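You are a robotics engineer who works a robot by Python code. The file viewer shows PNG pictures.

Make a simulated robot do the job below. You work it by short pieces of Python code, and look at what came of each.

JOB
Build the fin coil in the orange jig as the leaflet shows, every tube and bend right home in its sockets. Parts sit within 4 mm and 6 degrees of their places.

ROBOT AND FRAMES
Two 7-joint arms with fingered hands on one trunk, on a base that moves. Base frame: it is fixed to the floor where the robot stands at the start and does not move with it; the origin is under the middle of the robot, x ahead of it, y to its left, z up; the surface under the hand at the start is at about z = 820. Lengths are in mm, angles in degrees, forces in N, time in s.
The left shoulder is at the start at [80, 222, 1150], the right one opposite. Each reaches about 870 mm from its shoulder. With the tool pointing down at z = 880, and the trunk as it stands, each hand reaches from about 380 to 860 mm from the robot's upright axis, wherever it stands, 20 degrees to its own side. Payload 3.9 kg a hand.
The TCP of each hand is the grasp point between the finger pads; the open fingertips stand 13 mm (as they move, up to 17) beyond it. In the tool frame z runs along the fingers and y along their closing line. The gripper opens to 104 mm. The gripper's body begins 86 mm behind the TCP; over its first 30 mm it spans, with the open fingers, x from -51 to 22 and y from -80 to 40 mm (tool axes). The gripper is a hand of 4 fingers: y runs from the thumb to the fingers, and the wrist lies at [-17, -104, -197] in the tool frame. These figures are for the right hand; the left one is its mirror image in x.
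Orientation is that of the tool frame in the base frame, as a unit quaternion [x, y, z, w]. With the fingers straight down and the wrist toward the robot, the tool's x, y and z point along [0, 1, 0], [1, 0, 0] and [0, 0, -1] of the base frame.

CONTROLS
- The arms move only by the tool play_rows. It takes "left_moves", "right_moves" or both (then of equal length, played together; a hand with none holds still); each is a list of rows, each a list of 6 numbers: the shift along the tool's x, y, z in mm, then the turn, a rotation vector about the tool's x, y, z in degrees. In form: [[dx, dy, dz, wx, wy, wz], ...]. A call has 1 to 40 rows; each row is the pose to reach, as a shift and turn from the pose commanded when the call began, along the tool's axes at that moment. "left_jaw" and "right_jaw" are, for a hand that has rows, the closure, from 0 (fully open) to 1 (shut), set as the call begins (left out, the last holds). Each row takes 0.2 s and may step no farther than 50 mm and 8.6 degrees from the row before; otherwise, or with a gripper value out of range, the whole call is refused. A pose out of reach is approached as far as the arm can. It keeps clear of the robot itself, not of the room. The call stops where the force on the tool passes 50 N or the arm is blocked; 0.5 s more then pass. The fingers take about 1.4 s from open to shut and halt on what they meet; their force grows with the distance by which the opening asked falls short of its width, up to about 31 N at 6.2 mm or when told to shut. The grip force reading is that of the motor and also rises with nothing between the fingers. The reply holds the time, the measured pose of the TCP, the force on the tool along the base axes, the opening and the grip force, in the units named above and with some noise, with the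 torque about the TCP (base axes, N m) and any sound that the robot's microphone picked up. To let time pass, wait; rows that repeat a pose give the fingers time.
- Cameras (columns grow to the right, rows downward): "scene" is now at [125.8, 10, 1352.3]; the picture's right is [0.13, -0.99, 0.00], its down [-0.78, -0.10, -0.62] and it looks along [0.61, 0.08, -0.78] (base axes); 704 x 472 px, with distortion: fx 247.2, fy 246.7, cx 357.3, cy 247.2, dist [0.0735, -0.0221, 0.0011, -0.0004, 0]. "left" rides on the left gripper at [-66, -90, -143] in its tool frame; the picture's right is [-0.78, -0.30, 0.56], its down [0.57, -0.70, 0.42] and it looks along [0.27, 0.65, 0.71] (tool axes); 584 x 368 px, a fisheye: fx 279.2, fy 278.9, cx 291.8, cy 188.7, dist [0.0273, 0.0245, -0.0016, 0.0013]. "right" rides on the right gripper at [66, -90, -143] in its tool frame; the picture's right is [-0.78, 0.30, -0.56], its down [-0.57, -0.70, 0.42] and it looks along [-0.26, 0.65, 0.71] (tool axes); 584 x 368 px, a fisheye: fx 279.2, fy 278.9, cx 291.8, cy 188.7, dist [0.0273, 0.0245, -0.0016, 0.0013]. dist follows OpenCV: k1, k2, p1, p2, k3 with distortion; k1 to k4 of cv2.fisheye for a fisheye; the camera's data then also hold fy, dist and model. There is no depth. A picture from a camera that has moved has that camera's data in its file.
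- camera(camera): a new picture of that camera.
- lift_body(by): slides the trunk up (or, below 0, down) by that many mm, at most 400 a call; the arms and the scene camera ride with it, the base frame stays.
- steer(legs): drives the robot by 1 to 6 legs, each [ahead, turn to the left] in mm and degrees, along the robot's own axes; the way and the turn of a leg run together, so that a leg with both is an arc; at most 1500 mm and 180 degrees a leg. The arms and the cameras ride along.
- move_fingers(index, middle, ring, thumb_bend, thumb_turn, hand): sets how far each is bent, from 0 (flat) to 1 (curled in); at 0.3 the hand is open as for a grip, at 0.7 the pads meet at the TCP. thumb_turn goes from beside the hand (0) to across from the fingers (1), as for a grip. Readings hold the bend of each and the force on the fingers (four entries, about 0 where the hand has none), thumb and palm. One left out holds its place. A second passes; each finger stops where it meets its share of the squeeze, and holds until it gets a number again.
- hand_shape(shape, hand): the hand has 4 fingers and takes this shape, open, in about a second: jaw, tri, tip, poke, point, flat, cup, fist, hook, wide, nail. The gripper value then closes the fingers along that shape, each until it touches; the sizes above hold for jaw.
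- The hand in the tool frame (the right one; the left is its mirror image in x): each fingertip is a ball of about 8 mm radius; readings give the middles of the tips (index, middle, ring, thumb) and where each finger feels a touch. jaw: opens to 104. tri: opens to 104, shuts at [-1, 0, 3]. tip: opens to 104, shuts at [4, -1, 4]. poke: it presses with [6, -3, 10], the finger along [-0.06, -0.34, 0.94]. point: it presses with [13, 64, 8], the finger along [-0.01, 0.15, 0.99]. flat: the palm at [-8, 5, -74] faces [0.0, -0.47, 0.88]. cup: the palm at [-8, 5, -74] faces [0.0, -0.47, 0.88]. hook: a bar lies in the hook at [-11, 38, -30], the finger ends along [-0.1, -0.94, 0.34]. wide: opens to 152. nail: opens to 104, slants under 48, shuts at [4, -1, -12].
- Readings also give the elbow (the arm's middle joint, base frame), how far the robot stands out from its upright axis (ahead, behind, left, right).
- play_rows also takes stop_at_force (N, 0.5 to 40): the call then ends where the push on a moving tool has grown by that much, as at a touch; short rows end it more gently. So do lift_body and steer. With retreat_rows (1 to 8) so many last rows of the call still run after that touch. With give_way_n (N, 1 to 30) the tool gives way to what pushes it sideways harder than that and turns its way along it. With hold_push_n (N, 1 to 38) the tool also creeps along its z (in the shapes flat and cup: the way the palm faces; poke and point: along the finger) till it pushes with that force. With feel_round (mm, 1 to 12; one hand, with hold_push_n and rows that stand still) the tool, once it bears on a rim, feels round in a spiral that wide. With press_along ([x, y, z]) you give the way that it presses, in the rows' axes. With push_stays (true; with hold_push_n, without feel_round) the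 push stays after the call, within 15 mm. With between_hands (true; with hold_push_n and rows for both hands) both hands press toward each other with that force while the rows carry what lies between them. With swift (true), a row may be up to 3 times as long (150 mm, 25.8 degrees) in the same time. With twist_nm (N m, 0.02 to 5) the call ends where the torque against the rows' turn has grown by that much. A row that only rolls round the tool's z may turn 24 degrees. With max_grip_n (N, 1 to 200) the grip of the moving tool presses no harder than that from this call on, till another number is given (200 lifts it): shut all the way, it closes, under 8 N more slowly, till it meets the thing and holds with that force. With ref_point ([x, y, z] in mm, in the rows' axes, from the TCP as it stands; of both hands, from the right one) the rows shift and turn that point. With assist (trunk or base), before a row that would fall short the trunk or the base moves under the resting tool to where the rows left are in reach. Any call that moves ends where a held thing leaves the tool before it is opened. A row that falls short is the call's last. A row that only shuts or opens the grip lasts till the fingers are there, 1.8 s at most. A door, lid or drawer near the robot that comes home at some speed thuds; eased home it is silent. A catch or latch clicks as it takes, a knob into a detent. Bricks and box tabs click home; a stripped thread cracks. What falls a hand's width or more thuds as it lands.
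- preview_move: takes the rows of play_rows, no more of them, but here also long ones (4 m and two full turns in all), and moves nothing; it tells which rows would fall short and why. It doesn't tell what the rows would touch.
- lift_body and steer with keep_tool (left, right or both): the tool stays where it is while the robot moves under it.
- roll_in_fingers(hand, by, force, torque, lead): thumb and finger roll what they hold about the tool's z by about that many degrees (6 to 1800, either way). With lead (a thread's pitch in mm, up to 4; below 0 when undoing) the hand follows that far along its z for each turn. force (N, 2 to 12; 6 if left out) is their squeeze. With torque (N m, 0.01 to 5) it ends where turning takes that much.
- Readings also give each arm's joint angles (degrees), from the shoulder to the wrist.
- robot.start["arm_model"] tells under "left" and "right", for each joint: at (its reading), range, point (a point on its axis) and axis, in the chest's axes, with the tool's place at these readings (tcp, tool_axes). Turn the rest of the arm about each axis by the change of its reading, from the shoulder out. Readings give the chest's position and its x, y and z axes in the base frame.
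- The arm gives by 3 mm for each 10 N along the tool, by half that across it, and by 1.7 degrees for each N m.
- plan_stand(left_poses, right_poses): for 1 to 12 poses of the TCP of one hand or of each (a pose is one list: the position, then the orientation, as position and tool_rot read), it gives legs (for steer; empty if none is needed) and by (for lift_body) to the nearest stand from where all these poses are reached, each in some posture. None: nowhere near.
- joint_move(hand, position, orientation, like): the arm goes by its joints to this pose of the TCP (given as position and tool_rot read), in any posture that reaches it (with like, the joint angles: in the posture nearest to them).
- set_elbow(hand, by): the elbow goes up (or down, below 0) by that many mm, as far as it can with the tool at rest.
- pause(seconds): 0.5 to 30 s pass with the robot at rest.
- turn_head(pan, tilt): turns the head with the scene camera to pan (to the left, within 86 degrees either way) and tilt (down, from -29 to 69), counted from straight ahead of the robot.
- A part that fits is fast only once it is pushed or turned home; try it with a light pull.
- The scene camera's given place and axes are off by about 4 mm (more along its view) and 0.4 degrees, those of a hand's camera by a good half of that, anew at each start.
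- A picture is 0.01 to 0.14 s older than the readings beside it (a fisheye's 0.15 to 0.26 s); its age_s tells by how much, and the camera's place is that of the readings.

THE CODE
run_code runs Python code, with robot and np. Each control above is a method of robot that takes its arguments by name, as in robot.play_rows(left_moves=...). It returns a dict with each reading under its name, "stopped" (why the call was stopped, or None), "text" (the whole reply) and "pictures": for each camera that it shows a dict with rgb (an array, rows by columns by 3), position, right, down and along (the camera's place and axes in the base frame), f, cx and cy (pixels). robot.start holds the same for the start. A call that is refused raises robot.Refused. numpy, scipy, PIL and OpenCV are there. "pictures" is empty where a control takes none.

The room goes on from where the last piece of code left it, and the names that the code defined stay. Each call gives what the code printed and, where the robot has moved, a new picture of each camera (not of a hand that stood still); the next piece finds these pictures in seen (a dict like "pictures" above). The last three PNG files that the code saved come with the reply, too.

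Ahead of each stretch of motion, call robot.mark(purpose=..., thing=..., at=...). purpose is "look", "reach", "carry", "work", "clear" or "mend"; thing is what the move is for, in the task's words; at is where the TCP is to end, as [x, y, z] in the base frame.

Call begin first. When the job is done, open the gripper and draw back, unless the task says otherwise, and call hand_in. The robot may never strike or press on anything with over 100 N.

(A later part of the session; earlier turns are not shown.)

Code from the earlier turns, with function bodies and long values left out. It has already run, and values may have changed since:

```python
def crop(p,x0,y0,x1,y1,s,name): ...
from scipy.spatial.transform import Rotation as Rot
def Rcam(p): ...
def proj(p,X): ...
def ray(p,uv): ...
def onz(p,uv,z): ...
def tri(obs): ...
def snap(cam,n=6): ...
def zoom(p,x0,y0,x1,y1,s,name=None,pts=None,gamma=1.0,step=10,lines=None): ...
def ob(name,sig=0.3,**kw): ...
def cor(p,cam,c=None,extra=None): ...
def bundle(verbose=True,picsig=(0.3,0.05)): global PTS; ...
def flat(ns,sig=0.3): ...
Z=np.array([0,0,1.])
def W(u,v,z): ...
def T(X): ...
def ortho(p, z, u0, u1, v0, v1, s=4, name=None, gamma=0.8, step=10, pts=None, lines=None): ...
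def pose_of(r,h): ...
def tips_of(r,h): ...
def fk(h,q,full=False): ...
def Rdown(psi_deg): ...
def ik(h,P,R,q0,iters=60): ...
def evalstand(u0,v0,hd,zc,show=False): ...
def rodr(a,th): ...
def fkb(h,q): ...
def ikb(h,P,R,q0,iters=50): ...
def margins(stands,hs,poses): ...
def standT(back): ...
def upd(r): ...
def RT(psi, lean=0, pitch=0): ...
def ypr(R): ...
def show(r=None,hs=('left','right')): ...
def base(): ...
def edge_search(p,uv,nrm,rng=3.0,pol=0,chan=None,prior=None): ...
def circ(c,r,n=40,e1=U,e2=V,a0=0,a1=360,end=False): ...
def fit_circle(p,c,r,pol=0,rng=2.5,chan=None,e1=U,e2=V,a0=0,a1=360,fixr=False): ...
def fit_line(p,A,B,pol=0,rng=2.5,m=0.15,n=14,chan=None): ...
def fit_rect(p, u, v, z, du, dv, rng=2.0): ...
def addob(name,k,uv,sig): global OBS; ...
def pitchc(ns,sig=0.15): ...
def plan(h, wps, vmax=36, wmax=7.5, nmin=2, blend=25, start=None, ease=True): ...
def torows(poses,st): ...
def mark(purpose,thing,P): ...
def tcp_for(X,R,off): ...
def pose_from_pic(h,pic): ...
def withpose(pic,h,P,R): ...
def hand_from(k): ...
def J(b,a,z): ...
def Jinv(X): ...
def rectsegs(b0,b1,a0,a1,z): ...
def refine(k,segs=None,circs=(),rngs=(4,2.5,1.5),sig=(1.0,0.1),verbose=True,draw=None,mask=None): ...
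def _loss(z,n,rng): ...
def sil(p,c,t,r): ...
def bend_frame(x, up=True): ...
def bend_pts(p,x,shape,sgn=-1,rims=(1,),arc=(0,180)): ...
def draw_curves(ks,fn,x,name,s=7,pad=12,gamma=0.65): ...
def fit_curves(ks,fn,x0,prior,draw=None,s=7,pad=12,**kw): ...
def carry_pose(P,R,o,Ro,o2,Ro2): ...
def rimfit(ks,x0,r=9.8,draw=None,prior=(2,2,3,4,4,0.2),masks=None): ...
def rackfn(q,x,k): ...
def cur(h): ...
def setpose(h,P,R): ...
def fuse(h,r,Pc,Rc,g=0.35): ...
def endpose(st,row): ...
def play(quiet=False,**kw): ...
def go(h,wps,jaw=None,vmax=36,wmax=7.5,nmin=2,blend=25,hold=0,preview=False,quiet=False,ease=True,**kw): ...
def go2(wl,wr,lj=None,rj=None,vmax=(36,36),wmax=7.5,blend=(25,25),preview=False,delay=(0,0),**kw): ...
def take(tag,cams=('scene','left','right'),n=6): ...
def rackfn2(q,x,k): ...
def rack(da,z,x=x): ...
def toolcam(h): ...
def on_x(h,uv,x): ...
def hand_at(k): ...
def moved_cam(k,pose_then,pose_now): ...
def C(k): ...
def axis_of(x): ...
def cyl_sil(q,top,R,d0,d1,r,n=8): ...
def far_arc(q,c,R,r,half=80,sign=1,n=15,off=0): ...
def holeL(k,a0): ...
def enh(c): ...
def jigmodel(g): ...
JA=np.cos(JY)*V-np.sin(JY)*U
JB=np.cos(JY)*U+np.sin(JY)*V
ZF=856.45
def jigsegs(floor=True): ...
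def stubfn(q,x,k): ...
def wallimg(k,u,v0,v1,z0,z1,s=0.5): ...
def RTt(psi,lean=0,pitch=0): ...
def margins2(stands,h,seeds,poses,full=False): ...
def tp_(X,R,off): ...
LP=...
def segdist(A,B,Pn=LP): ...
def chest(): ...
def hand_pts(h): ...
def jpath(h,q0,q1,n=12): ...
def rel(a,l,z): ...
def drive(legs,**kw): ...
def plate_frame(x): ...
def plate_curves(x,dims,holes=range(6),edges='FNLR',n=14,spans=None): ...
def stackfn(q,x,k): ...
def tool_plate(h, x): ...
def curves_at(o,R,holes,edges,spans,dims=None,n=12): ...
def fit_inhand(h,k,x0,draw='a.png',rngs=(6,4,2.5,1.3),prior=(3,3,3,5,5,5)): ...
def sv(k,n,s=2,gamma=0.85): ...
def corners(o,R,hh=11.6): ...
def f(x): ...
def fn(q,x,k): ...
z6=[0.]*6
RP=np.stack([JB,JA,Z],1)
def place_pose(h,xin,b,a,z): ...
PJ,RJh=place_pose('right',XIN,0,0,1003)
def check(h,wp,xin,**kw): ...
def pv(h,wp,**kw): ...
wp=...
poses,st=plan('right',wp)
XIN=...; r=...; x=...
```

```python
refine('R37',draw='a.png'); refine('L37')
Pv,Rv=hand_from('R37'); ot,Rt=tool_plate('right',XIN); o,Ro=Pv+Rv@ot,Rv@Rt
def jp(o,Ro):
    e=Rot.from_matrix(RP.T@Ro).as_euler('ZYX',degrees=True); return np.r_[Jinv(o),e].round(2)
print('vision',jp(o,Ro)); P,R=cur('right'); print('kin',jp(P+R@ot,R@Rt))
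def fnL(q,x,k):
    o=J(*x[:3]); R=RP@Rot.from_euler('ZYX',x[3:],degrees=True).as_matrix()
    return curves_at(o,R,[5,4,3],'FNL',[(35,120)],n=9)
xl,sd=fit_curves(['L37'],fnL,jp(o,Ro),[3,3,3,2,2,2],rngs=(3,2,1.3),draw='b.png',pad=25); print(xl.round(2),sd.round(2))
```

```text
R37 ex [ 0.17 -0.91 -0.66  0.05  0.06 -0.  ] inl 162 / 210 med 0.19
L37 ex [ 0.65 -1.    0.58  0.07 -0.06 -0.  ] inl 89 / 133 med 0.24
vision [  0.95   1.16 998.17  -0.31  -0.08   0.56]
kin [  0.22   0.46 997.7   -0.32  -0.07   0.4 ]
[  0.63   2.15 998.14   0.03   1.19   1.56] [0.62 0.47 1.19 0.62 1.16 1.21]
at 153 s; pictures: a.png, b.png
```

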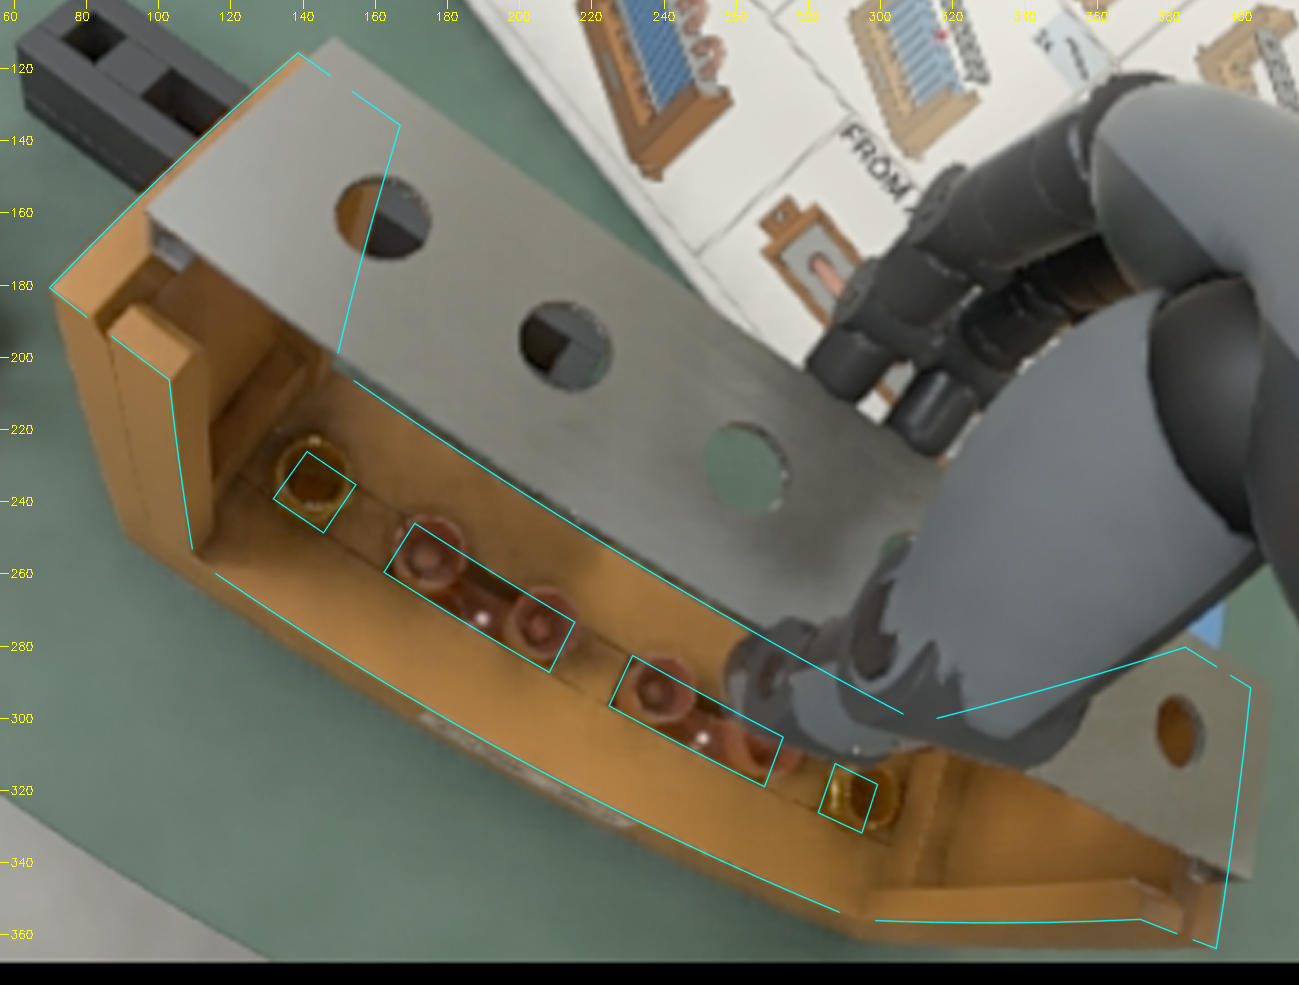

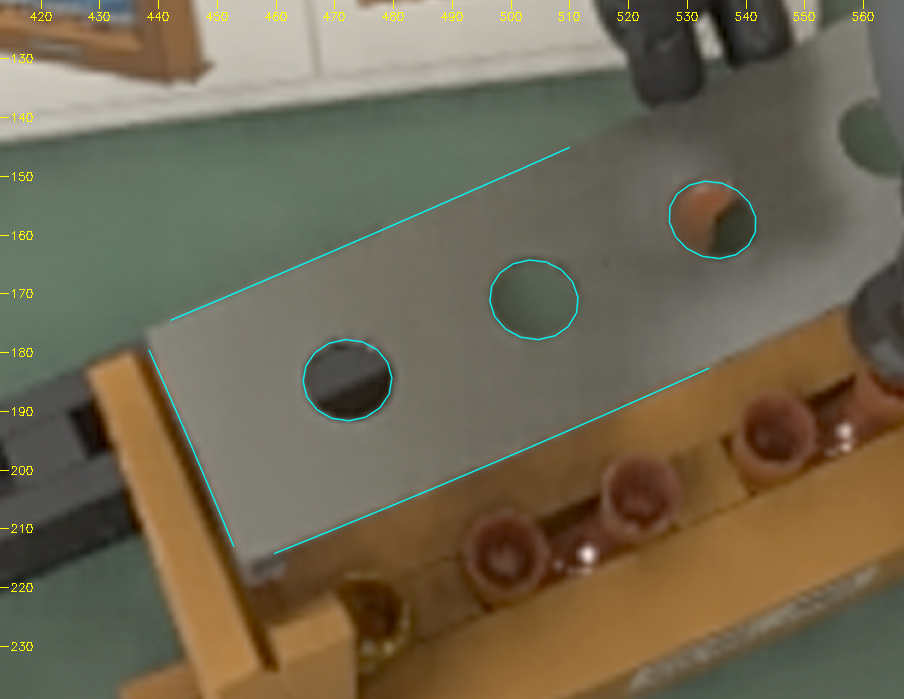

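```python
def align(h,k,xin,b=0,a=0,z=None,vis=True,verbose=True):
    Pv,Rv=hand_from(k) if vis else cur(h); ot,Rt=tool_plate(h,xin); o,Ro=Pv+Rv@ot,Rv@Rt
    if verbose: print('plate in jig',jp(o,Ro))
    P,R=cur(h); o2=J(b,a,Jinv(o)[2] if z is None else z); dR=RP@Ro.T
    return P+(o2-o)+(dR-np.eye(3))@(Pv-o),dR@R
P1,R1=align('right','R37',XIN,0,-0.1,992)
r=go('right',[(P1,R1),(P1-40*Z,R1)],vmax=11,blend=2,stop_at_force=6) if False else go('right',[(P1,R1),(P1-40*Z,R1)],vmax=10,blend=2)
take(38,('right',))
x,sd=fit_inhand('right','R38',XIN,draw='b.png'); print(x.round(2),sd.round(2)); XIN=x
refine('R38',draw='a.png'); align('right','R38',XIN);
```

```text
plate in jig [  0.95   1.16 998.17  -0.31  -0.08   0.56]
t 154.4 stopped None
right T [336.   85.6 957.2] ypr [ 0.8  2.3 -0.4] F(T) [ 0.2 -0.6 -1.5] M [ 0.02  0.01 -0.03] w 43.9 grip 5.4 tri
   tips [[8.9, 27.8, 4.6], [-11.5, 28.0, 5.3], [-29.6, -3.8, -63.3], [0.0, -33.6, 3.1]] ff [2.3, 2.5, 0.0, 0.0, 4.9, 0.0] bend [0.54, 0.54, 1.0, 0.51, 1.0]
   q [96.0, 33.2, -86.7, 125.0, 61.8, -97.3, 131.2] elbow [ 377. -254. 1213.]
    ['right_touch: [[8.8, 21.3, 4.3], [-10.6, 22.6, 5.4], -, [0.4, -27.6, 2.8]]', "right joints allow a turn about the tool's z of: [50.0, -280.0]"]
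[-0.2  -0.73  3.27  0.86  0.48  1.21] [0.16 0.18 0.25 0.43 0.15 0.11]
R38 ex [-0.36 -0.84 -1.62  0.03  0.03 -0.15] inl 180 / 233 med 0.2
plate in jig [  0.48   0.33 954.17   0.     0.47   2.64]
at 154 s; pictures: scene, right, b.png, a.png
```

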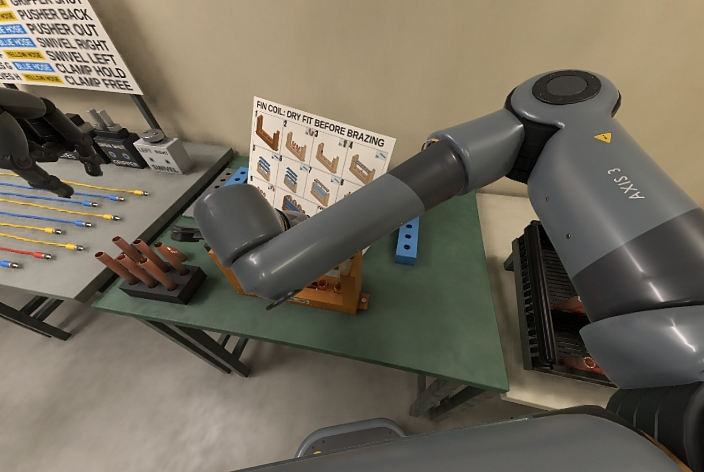

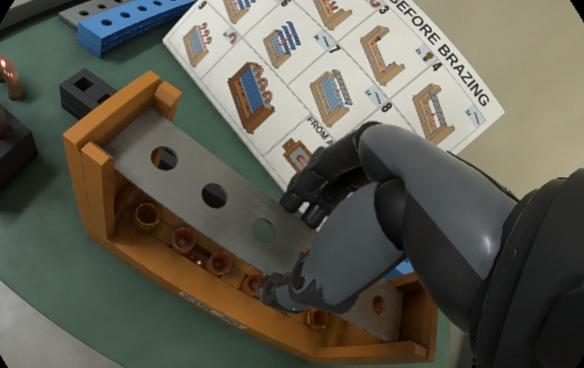

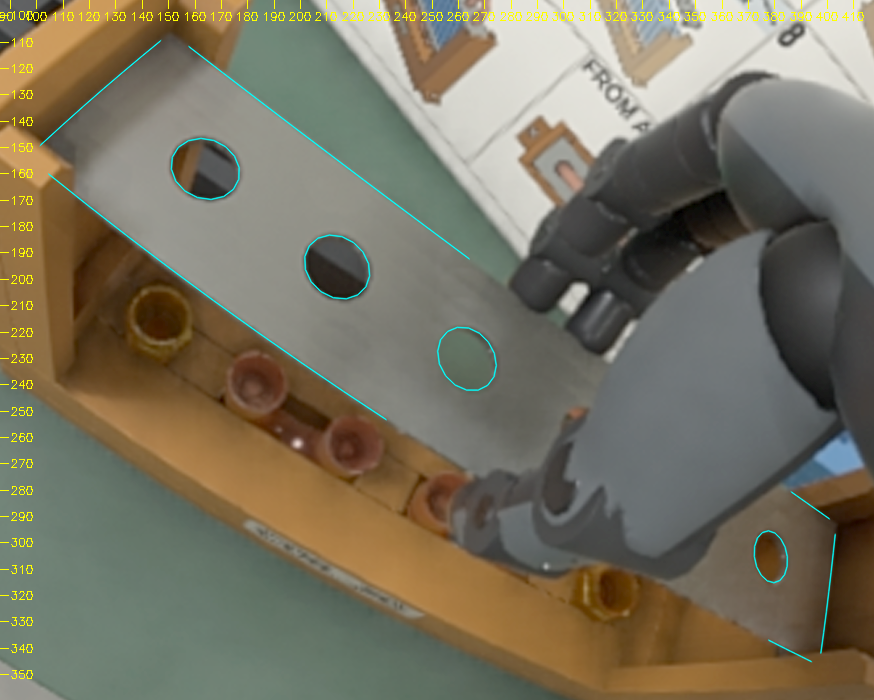

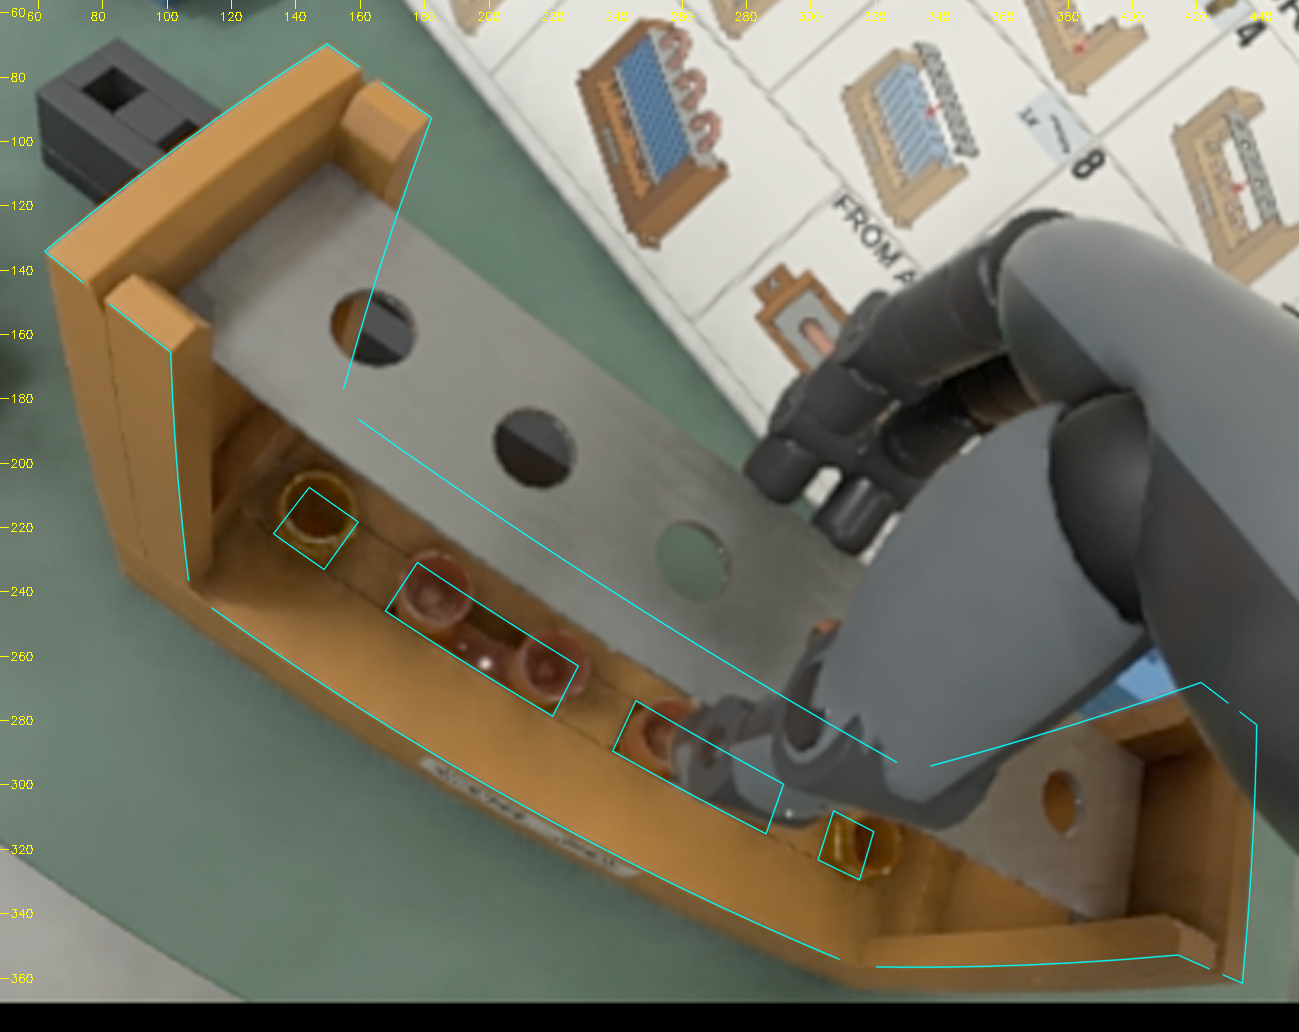

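```python
c=C('R38')
L=[proj(c,np.linspace(J(-26,a,z),J(26,a,z),6)) for a,z in[(112.3,ZF)]]
zoom(c,95,165,185,255,9,'a.png',gamma=0.55,lines=L)
c=C('R37'); zoom(c,95,180,185,270,9,'b.png',gamma=0.55,lines=[proj(c,np.linspace(J(-26,a,z),J(26,a,z),6)) for a,z in[(112.3,ZF)]])
zoom(c,280,290,370,368,9,'c.png',gamma=0.55,lines=[proj(c,np.linspace(J(-26,a,z),J(26,a,z),6)) for a,z in[(-112.3,ZF)]]);
```

```text
at 154 s; pictures: a.png, b.png, c.png
```

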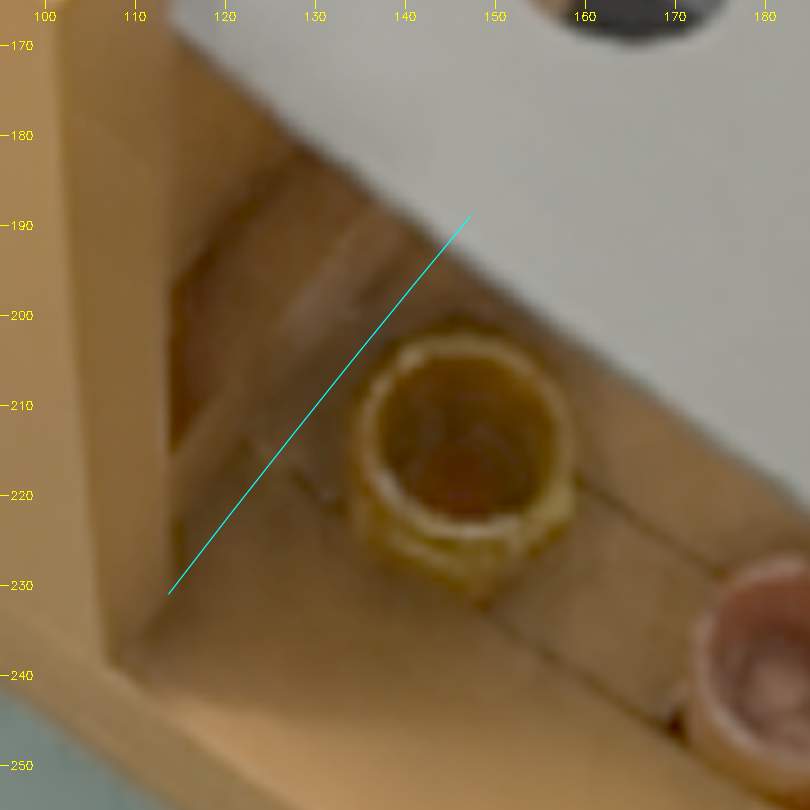

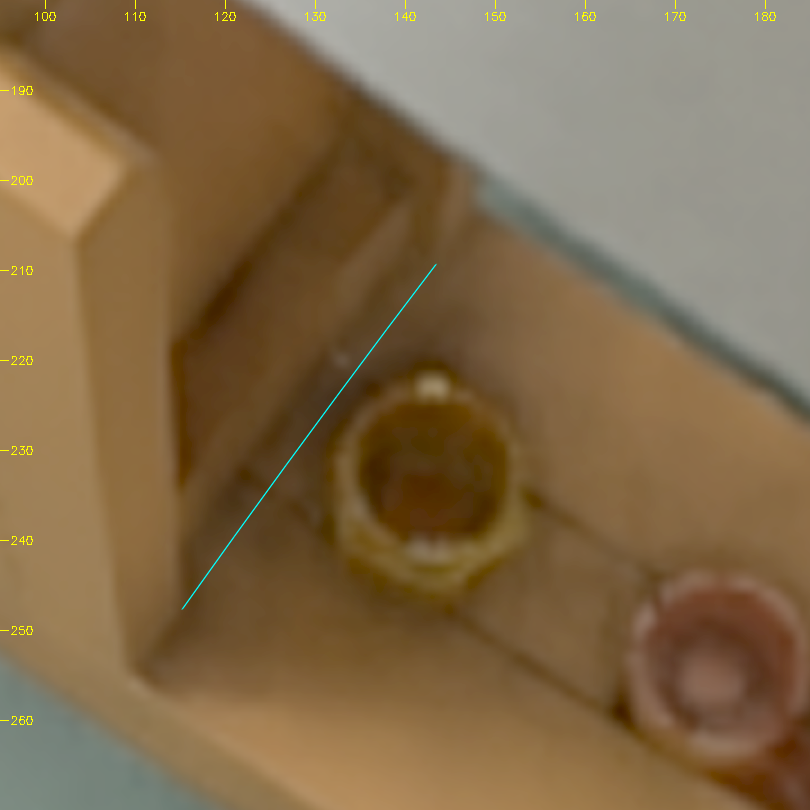

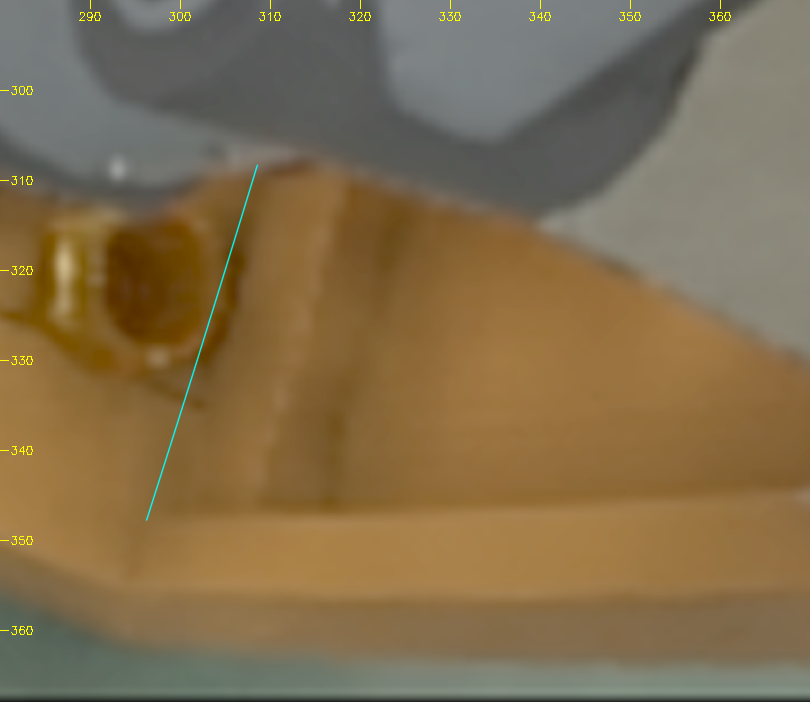

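```python
def ona(c,uv,a):
    X0,X1=Jinv(np.ravel(onz(c,uv,850))),Jinv(np.ravel(onz(c,uv,900))); t=(a-X0[1])/(X1[1]-X0[1]); return (X0+t*(X1-X0)).round(1)
print(Jinv(np.ravel(onz(c,(305.5,325),ZF))),ona(c,(313.5,325),-114.5),ona(c,(321,325),-127))
print(Jinv(np.ravel(onz(c,(122,232),ZF))),ona(c,(126,218),114.5),ona(c,(121,211),127))
```

```text
[   4.54 -115.1   856.45] [   2.8 -114.5  874.5] [   8.1 -127.   870.8]
[ -8.44 116.06 856.45] [ -4.5 114.5 889.7] [  4.7 127.  870.9]
at 154 s; pictures: none, as the robot has not moved
```

```python
P1,R1=align('right','R38',XIN,-0.1,-0.1,942)
r=go('right',[(P1,R1),(P1-50*Z,R1)],vmax=16,blend=3,quiet=True)
if r['stopped'] is None and r['right_contact_force'][2]<3:
    r=go('right',[(P1-62*Z,R1)],vmax=3,ease=False,stop_at_force=3.5)
else: show(r,('right',))
take(39,('right',))
x,sd=fit_inhand('right','R39',XIN,draw='b.png'); print(x.round(2),sd.round(2)); XIN=x
refine('R39',draw='a.png'); align('right','R39',XIN);
```

```text
plate in jig [  0.48   0.33 954.17   0.     0.47   2.64]
t 157.2 stopped stopped in row 3 (right hand): the force on the tool changed by as much as was asked; the commanded pose now lies on the row's line, as far along as the tool got
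right T [333.4  85.6 887.9] ypr [ 0.9 -0.7 -0.5] F(T) [-1.  -0.3 -1.5] M [-0.01  0.01 -0.01] w 41.5 grip 5.2 tri
   tips [[9.1, 27.1, 3.4], [-11.2, 25.0, 3.4], [-29.6, -3.8, -63.3], [0.1, -32.0, 2.0]] ff [2.6, 1.0, 0.0, 0.0, 4.8, 0.0] bend [0.56, 0.57, 1.0, 0.51, 1.0]
   q [92.5, 28.0, -94.4, 120.8, 56.3, -95.0, 133.2] elbow [ 376. -235. 1181.]
    ['right_touch: [[9.6, 23.5, -3.0], [-10.1, 24.6, -3.4], -, [-0.5, -26.3, -1.1]]', "right joints allow a turn about the tool's z of: [50.0, -90.0]", "stopped in row 3 (right hand): the force on the tool changed by as much as was asked; the commanded pose now lies on the row's line, as far along as the tool got"]
[-0.03  0.45 -3.17 -2.15 -0.37  1.26] [0.13 0.19 0.25 0.46 0.14 0.11]
R39 ex [-0.47 -0.92  0.04 -0.05 -0.06 -0.04] inl 130 / 202 med 0.29
plate in jig [  0.28   0.29 891.06  -0.03  -2.59  -1.01]
at 157 s; pictures: scene, right, b.png, a.png
```

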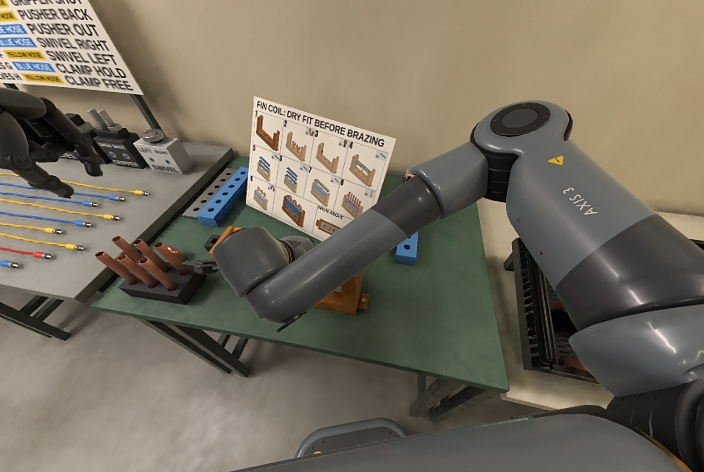

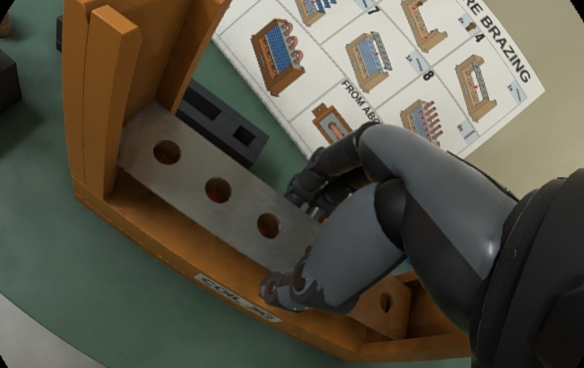

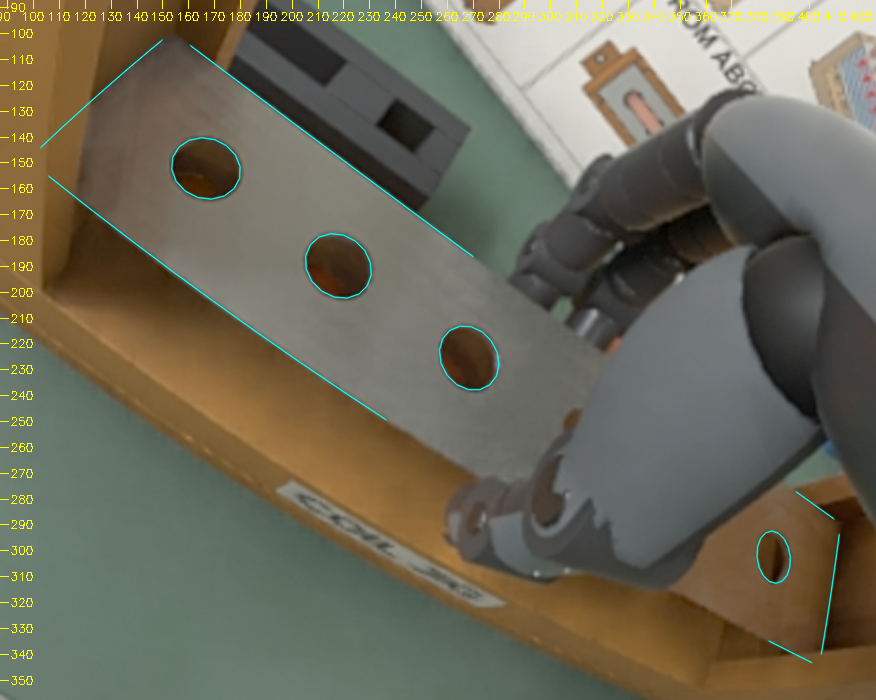

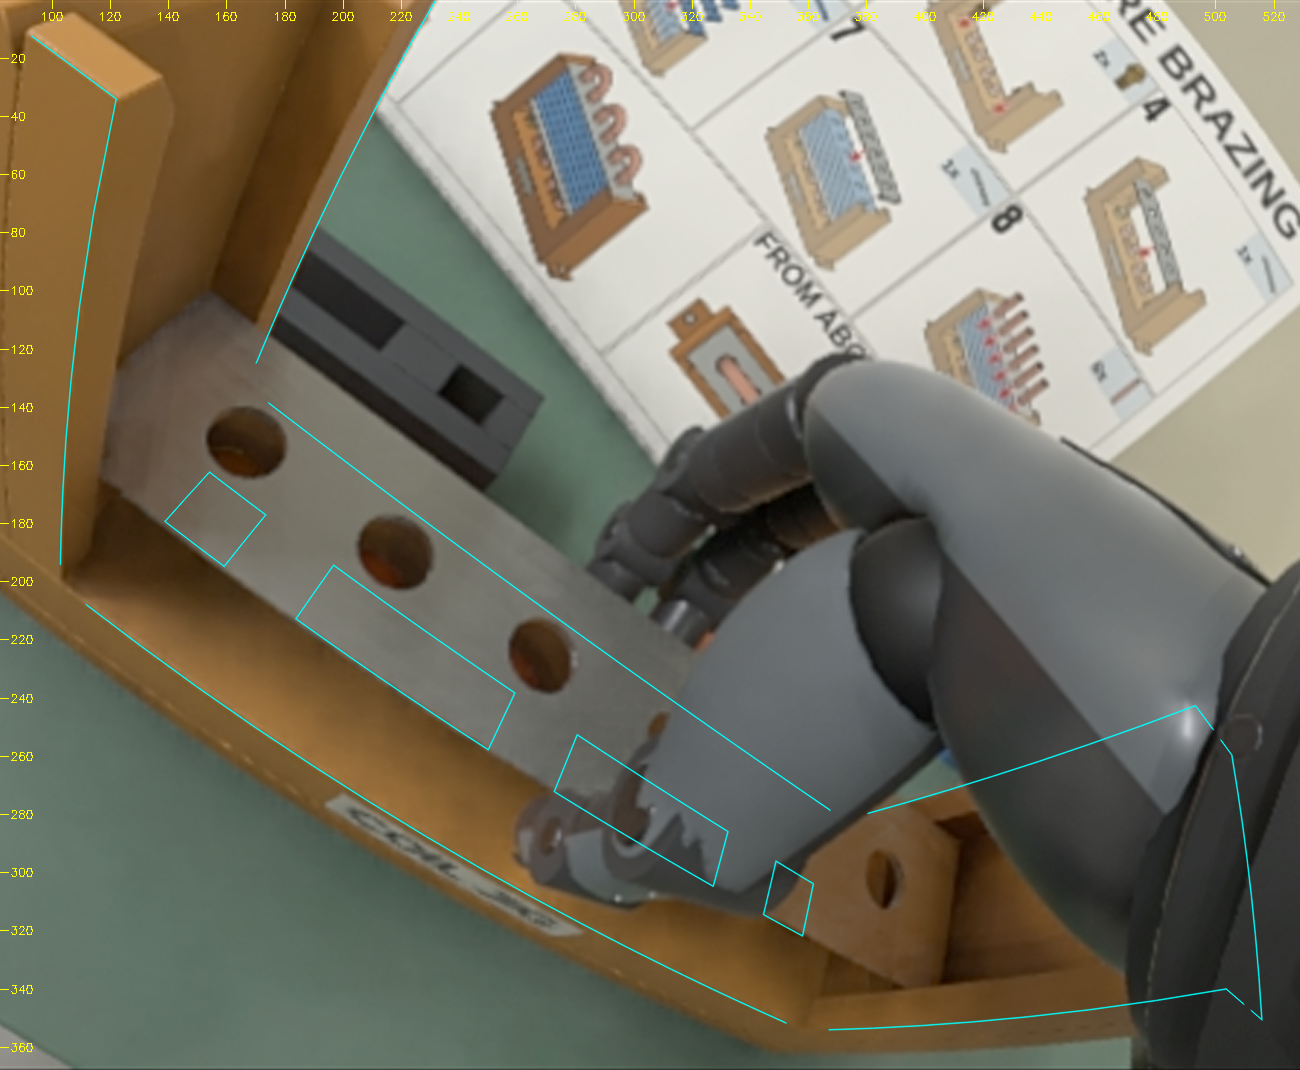

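```python
P0,R0=cur('right'); RU=RT(0,0,-0.5)
mark('clear','grey end plate',J(0,0,960))
r=play(quiet=True,right_moves=[z6]*2,right_jaw=0.40)
r=go('right',[(P0+20*Z,R0),(J(0,0,950),RU)],vmax=22)
take(40,('right','left'))
refine('R40',draw='a.png')
def fnR(q,x,k):
    o=J(*x[:3]); R=RP@Rot.from_euler('ZYX',x[3:],degrees=True).as_matrix()
    return curves_at(o,R,[5,4,3],'FN',[(10,108)],n=9)+curves_at(o,R,[0],'N',[(-60,-108)],n=9)
xr,sd=fit_curves(['R40'],fnR,[0,0,887,0,0,0],[1,1,4,0.5,2,2],rngs=(4,2.5,1.3),draw='b.png',pad=25); print(xr.round(2),sd.round(2)); sv('L40','c.png')
```

```text
t 160.3 stopped None
right T [334.6  85.6 951.2] ypr [-0.2 -0.1 -0.9] F(T) [ 0.4 -0.8  0.1] M [ 0.02  0.01 -0.02] w 61.3 grip 0.0 tri
   tips [[10.2, 38.7, 3.7], [-10.8, 38.4, 4.1], [-30.1, -7.3, -53.6], [0.1, -40.3, 3.3]] ff [0.1, 0.0, 0.1, 0.1, 0.1, 0.1] bend [0.46, 0.46, 0.95, 0.47, 0.99]
   q [96.1, 31.0, -86.9, 123.2, 62.9, -99.5, 131.2] elbow [ 377. -246. 1208.]
    ["right joints allow a turn about the tool's z of: [50.0, -280.0]"]
R40 ex [-1.27 -0.06 -0.5   0.06 -0.06 -0.04] inl 156 / 210 med 0.2
[  0.02   0.08 886.03   0.06  -0.24   0.48] [0.27 0.14 0.59 0.17 0.81 0.4 ]
at 160 s; pictures: scene, right, a.png, b.png, c.png
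```

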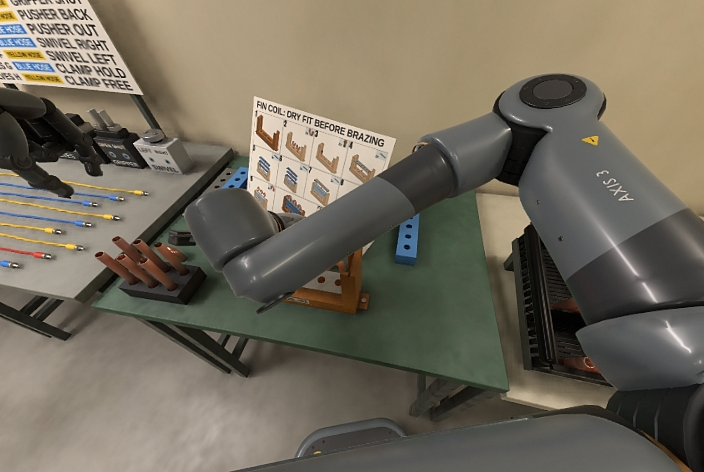

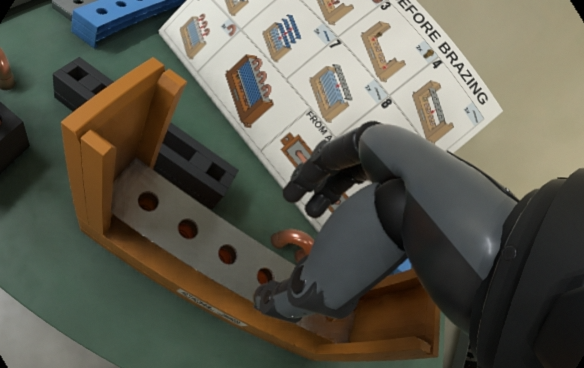

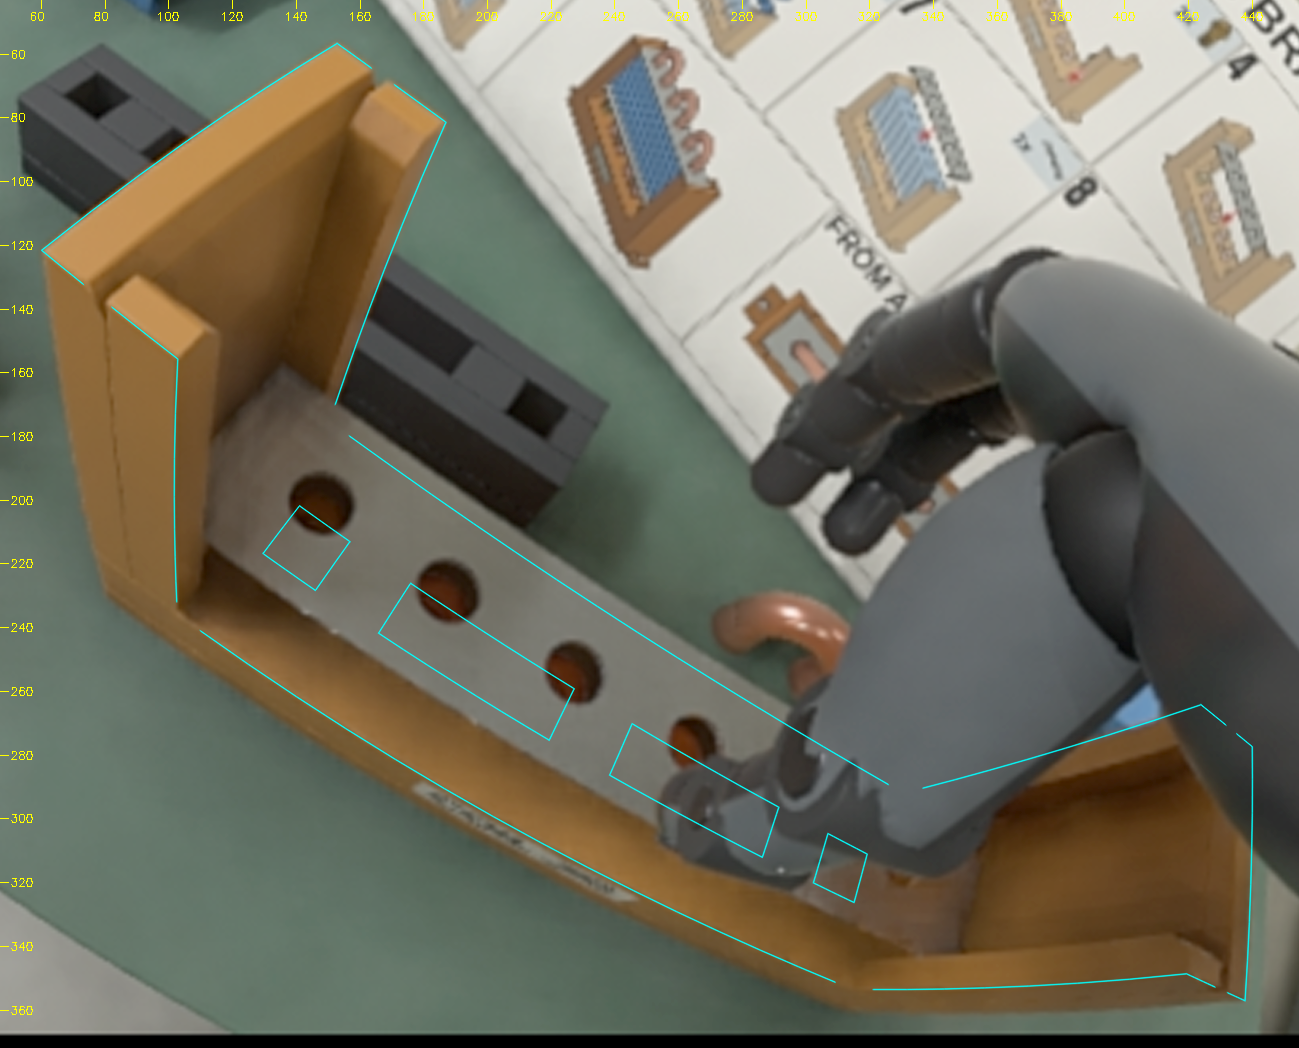

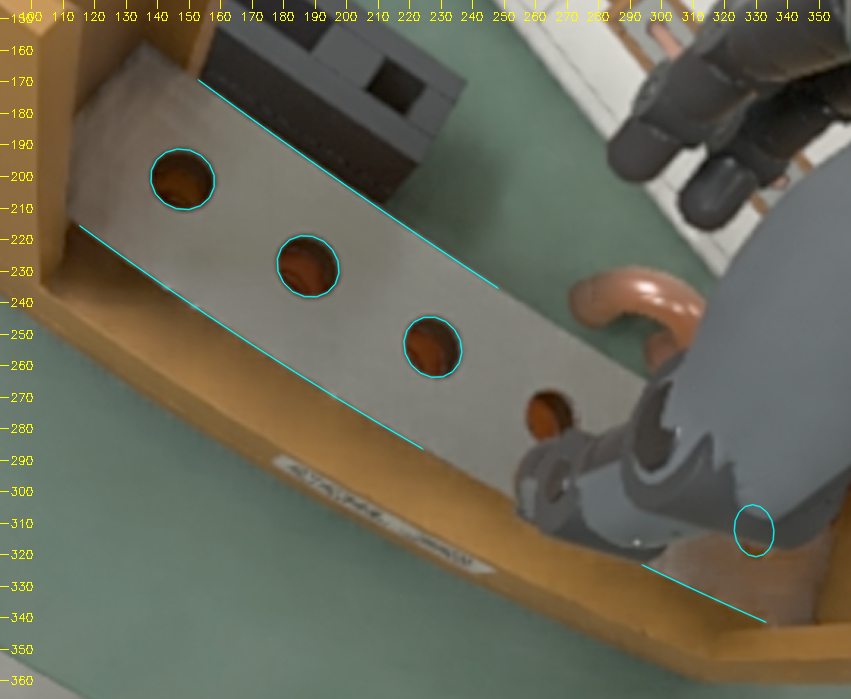

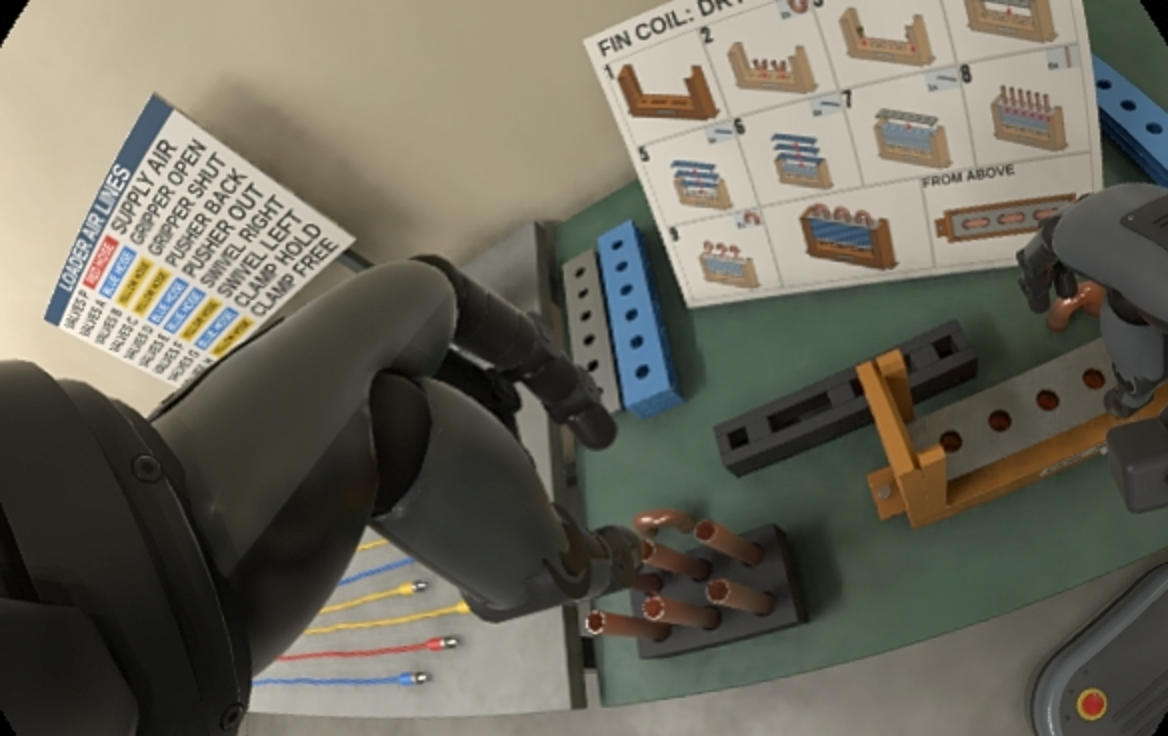

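```python
from scipy.spatial import cKDTree
ZP1=886.0
HS=np.array([[10,40,4,9],[-11,40,4,9],[10,52,-18,11],[-11,52,-18,11],[8,58,-50,13],[-12,58,-50,13],[-32,42,-55,14],[0,-40,3,10],[0,-52,-20,14],[0,-50,-55,19],[-10,15,-90,32],[-12,-25,-110,38],[-15,-60,-150,38],[-17,-104,-197,55],[66,-90,-143,28]],float)
def hand_sph(h,P,R):
    S=HS.copy()
    if h=='left': S[:,0]*=-1
    return T(P+S[:,:3]@R.T),S[:,3]
def boxpts(lo,hi,st=6,f=lambda x:x):
    g=[np.linspace(lo[i],hi[i],max(2,int((hi[i]-lo[i])/st)+1)) for i in range(3)]
    return f(np.stack(np.meshgrid(*g),-1).reshape(-1,3))
JT=lambda X:T(np.array([J(*x) for x in X]))
POSTS=np.concatenate([boxpts((-36,s*126-14,856),(36,s*126+14,977),7,JT) for s in(-1,1)])
OBS={'leaf':cKDTree(LP),'post':cKDTree(POSTS),'tubes':cKDTree(np.concatenate([boxpts((u-8,v-8,850),(u+8,v+8,955),8) for u in(312.5,273) for v in(441,396,351)]))}
def clear(h,wp,xin=None,**kw):
    poses,st=plan(h,wp,**kw); out={k:(1e9,) for k in OBS}
    for i,(P,R) in enumerate(poses):
        X,rad=hand_sph(h,P,R)
        if xin is not None:
            ot,Rt=tool_plate(h,xin); cs=corners(P+R@ot,R@Rt); pts=T(np.concatenate([np.linspace(cs[j],cs[j+2],20) for j in(0,1,4,5)])); X=np.r_[X,pts]; rad=np.r_[rad,np.zeros(len(pts))]
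        for k,t in OBS.items():
            d=t.query(X)[0]-rad; j=d.argmin()
            if d[j]<out[k][0]: out[k]=(round(d[j]),'row',i,'part',int(j))
    r=robot.preview_move(**{h+'_moves':torows(poses,st)}); print(len(poses),r['text'].split('\n')[0],out); return 'every row' in r['text']
def fn3(q,x,k):
    o,R=plate_frame(x)
    return curves_at(o,R,[5,4,3],'FNL',[(35,120)],n=9)
XS1,sd=fit_curves(['R33','R34','R36'],fn3,[585.6,-152,854.7,89.4,0,0],[3,3,3,2,2,2],rngs=(3,2,1.3)); print(XS1.round(2),sd.round(2))
RS=RT(89.5,0,-0.8)
wS=[(J(6,-10,1003),RT(1,0,-0.5)),(W(425,-55,1008),RT(20,0,-1)),(W(512,-185,965),RT(58,0,-1)),(W(585.6,-156,895),RS),(W(585.6,-151.2,876),RS)]
clear('right',wS,vmax=44,wmax=8.3)
```

```text
[ 582.87 -148.46  854.32   88.45   -0.57   -0.8 ] [0.2  1.04 0.75 0.66 0.44 0.47]
15 every row is in reach {'leaf': (29, 'row', 7, 'part', 2), 'post': (17, 'row', 3, 'part', 7), 'tubes': (225, 'row', 0, 'part', 14)}
at 160 s; pictures: scene
```

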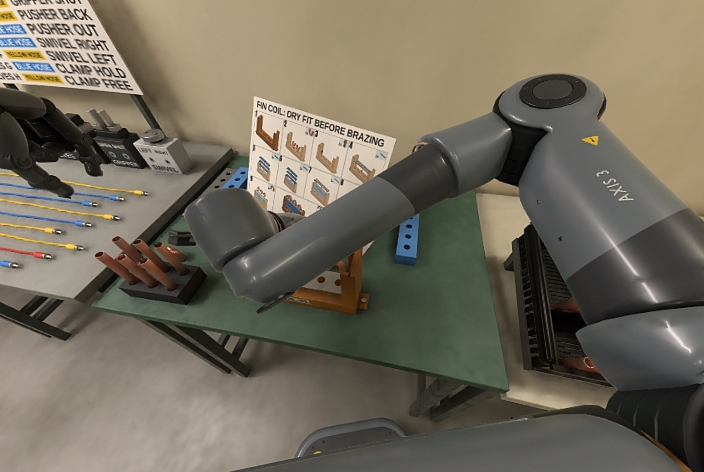

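```python
wS[-2]=(W(584,-155,895),RS); wS[-1]=(W(584,-150,876),RS)
mark('reach','blue fin',W(584,-150,855))
r=go('right',wS,vmax=44,wmax=8.3)
take(41,('right','scene'))
x,sd=fit_inhand('right','R41',[0,0,21.5,0.8,0,0],draw='b.png',rngs=(8,5,2.5,1.3)); print(x.round(2),sd.round(2)); sv('S41','a.png')
P,R=cur('right'); ot,Rt=tool_plate('right',x); print(T(P+R@ot),T((R@Rt).T))
```

```text
t 163.6 stopped None
right T [ 583.  -150.3  876.5] ypr [89.4 -0.1 -1.1] F(T) [ 1.  -0.   0.1] M [-0.03 -0.01  0.02] w 61.3 grip 0.0 tri
   tips [[10.2, 38.7, 3.7], [-10.8, 38.4, 4.1], [-30.1, -7.3, -53.6], [0.1, -40.3, 3.3]] ff [0.0, 0.1, 0.0, 0.0, 0.0, 0.1] bend [0.46, 0.46, 0.95, 0.47, 0.99]
   q [72.1, 73.6, -78.8, 93.7, 123.1, -48.1, -49.8] elbow [ 343. -471. 1175.]
    ["right joints allow a turn about the tool's z of: [20.0, -140.0]"]
[-1.13 -0.67 23.68  1.38 -0.2   0.02] [0.15 0.15 0.25 0.42 0.17 0.1 ]
[ 584.78 -150.4   852.49] [[ 0.01  1.   -0.01]
 [-1.    0.01 -0.  ]
 [-0.    0.01  1.  ]]
at 164 s; pictures: scene, right, b.png, a.png
```

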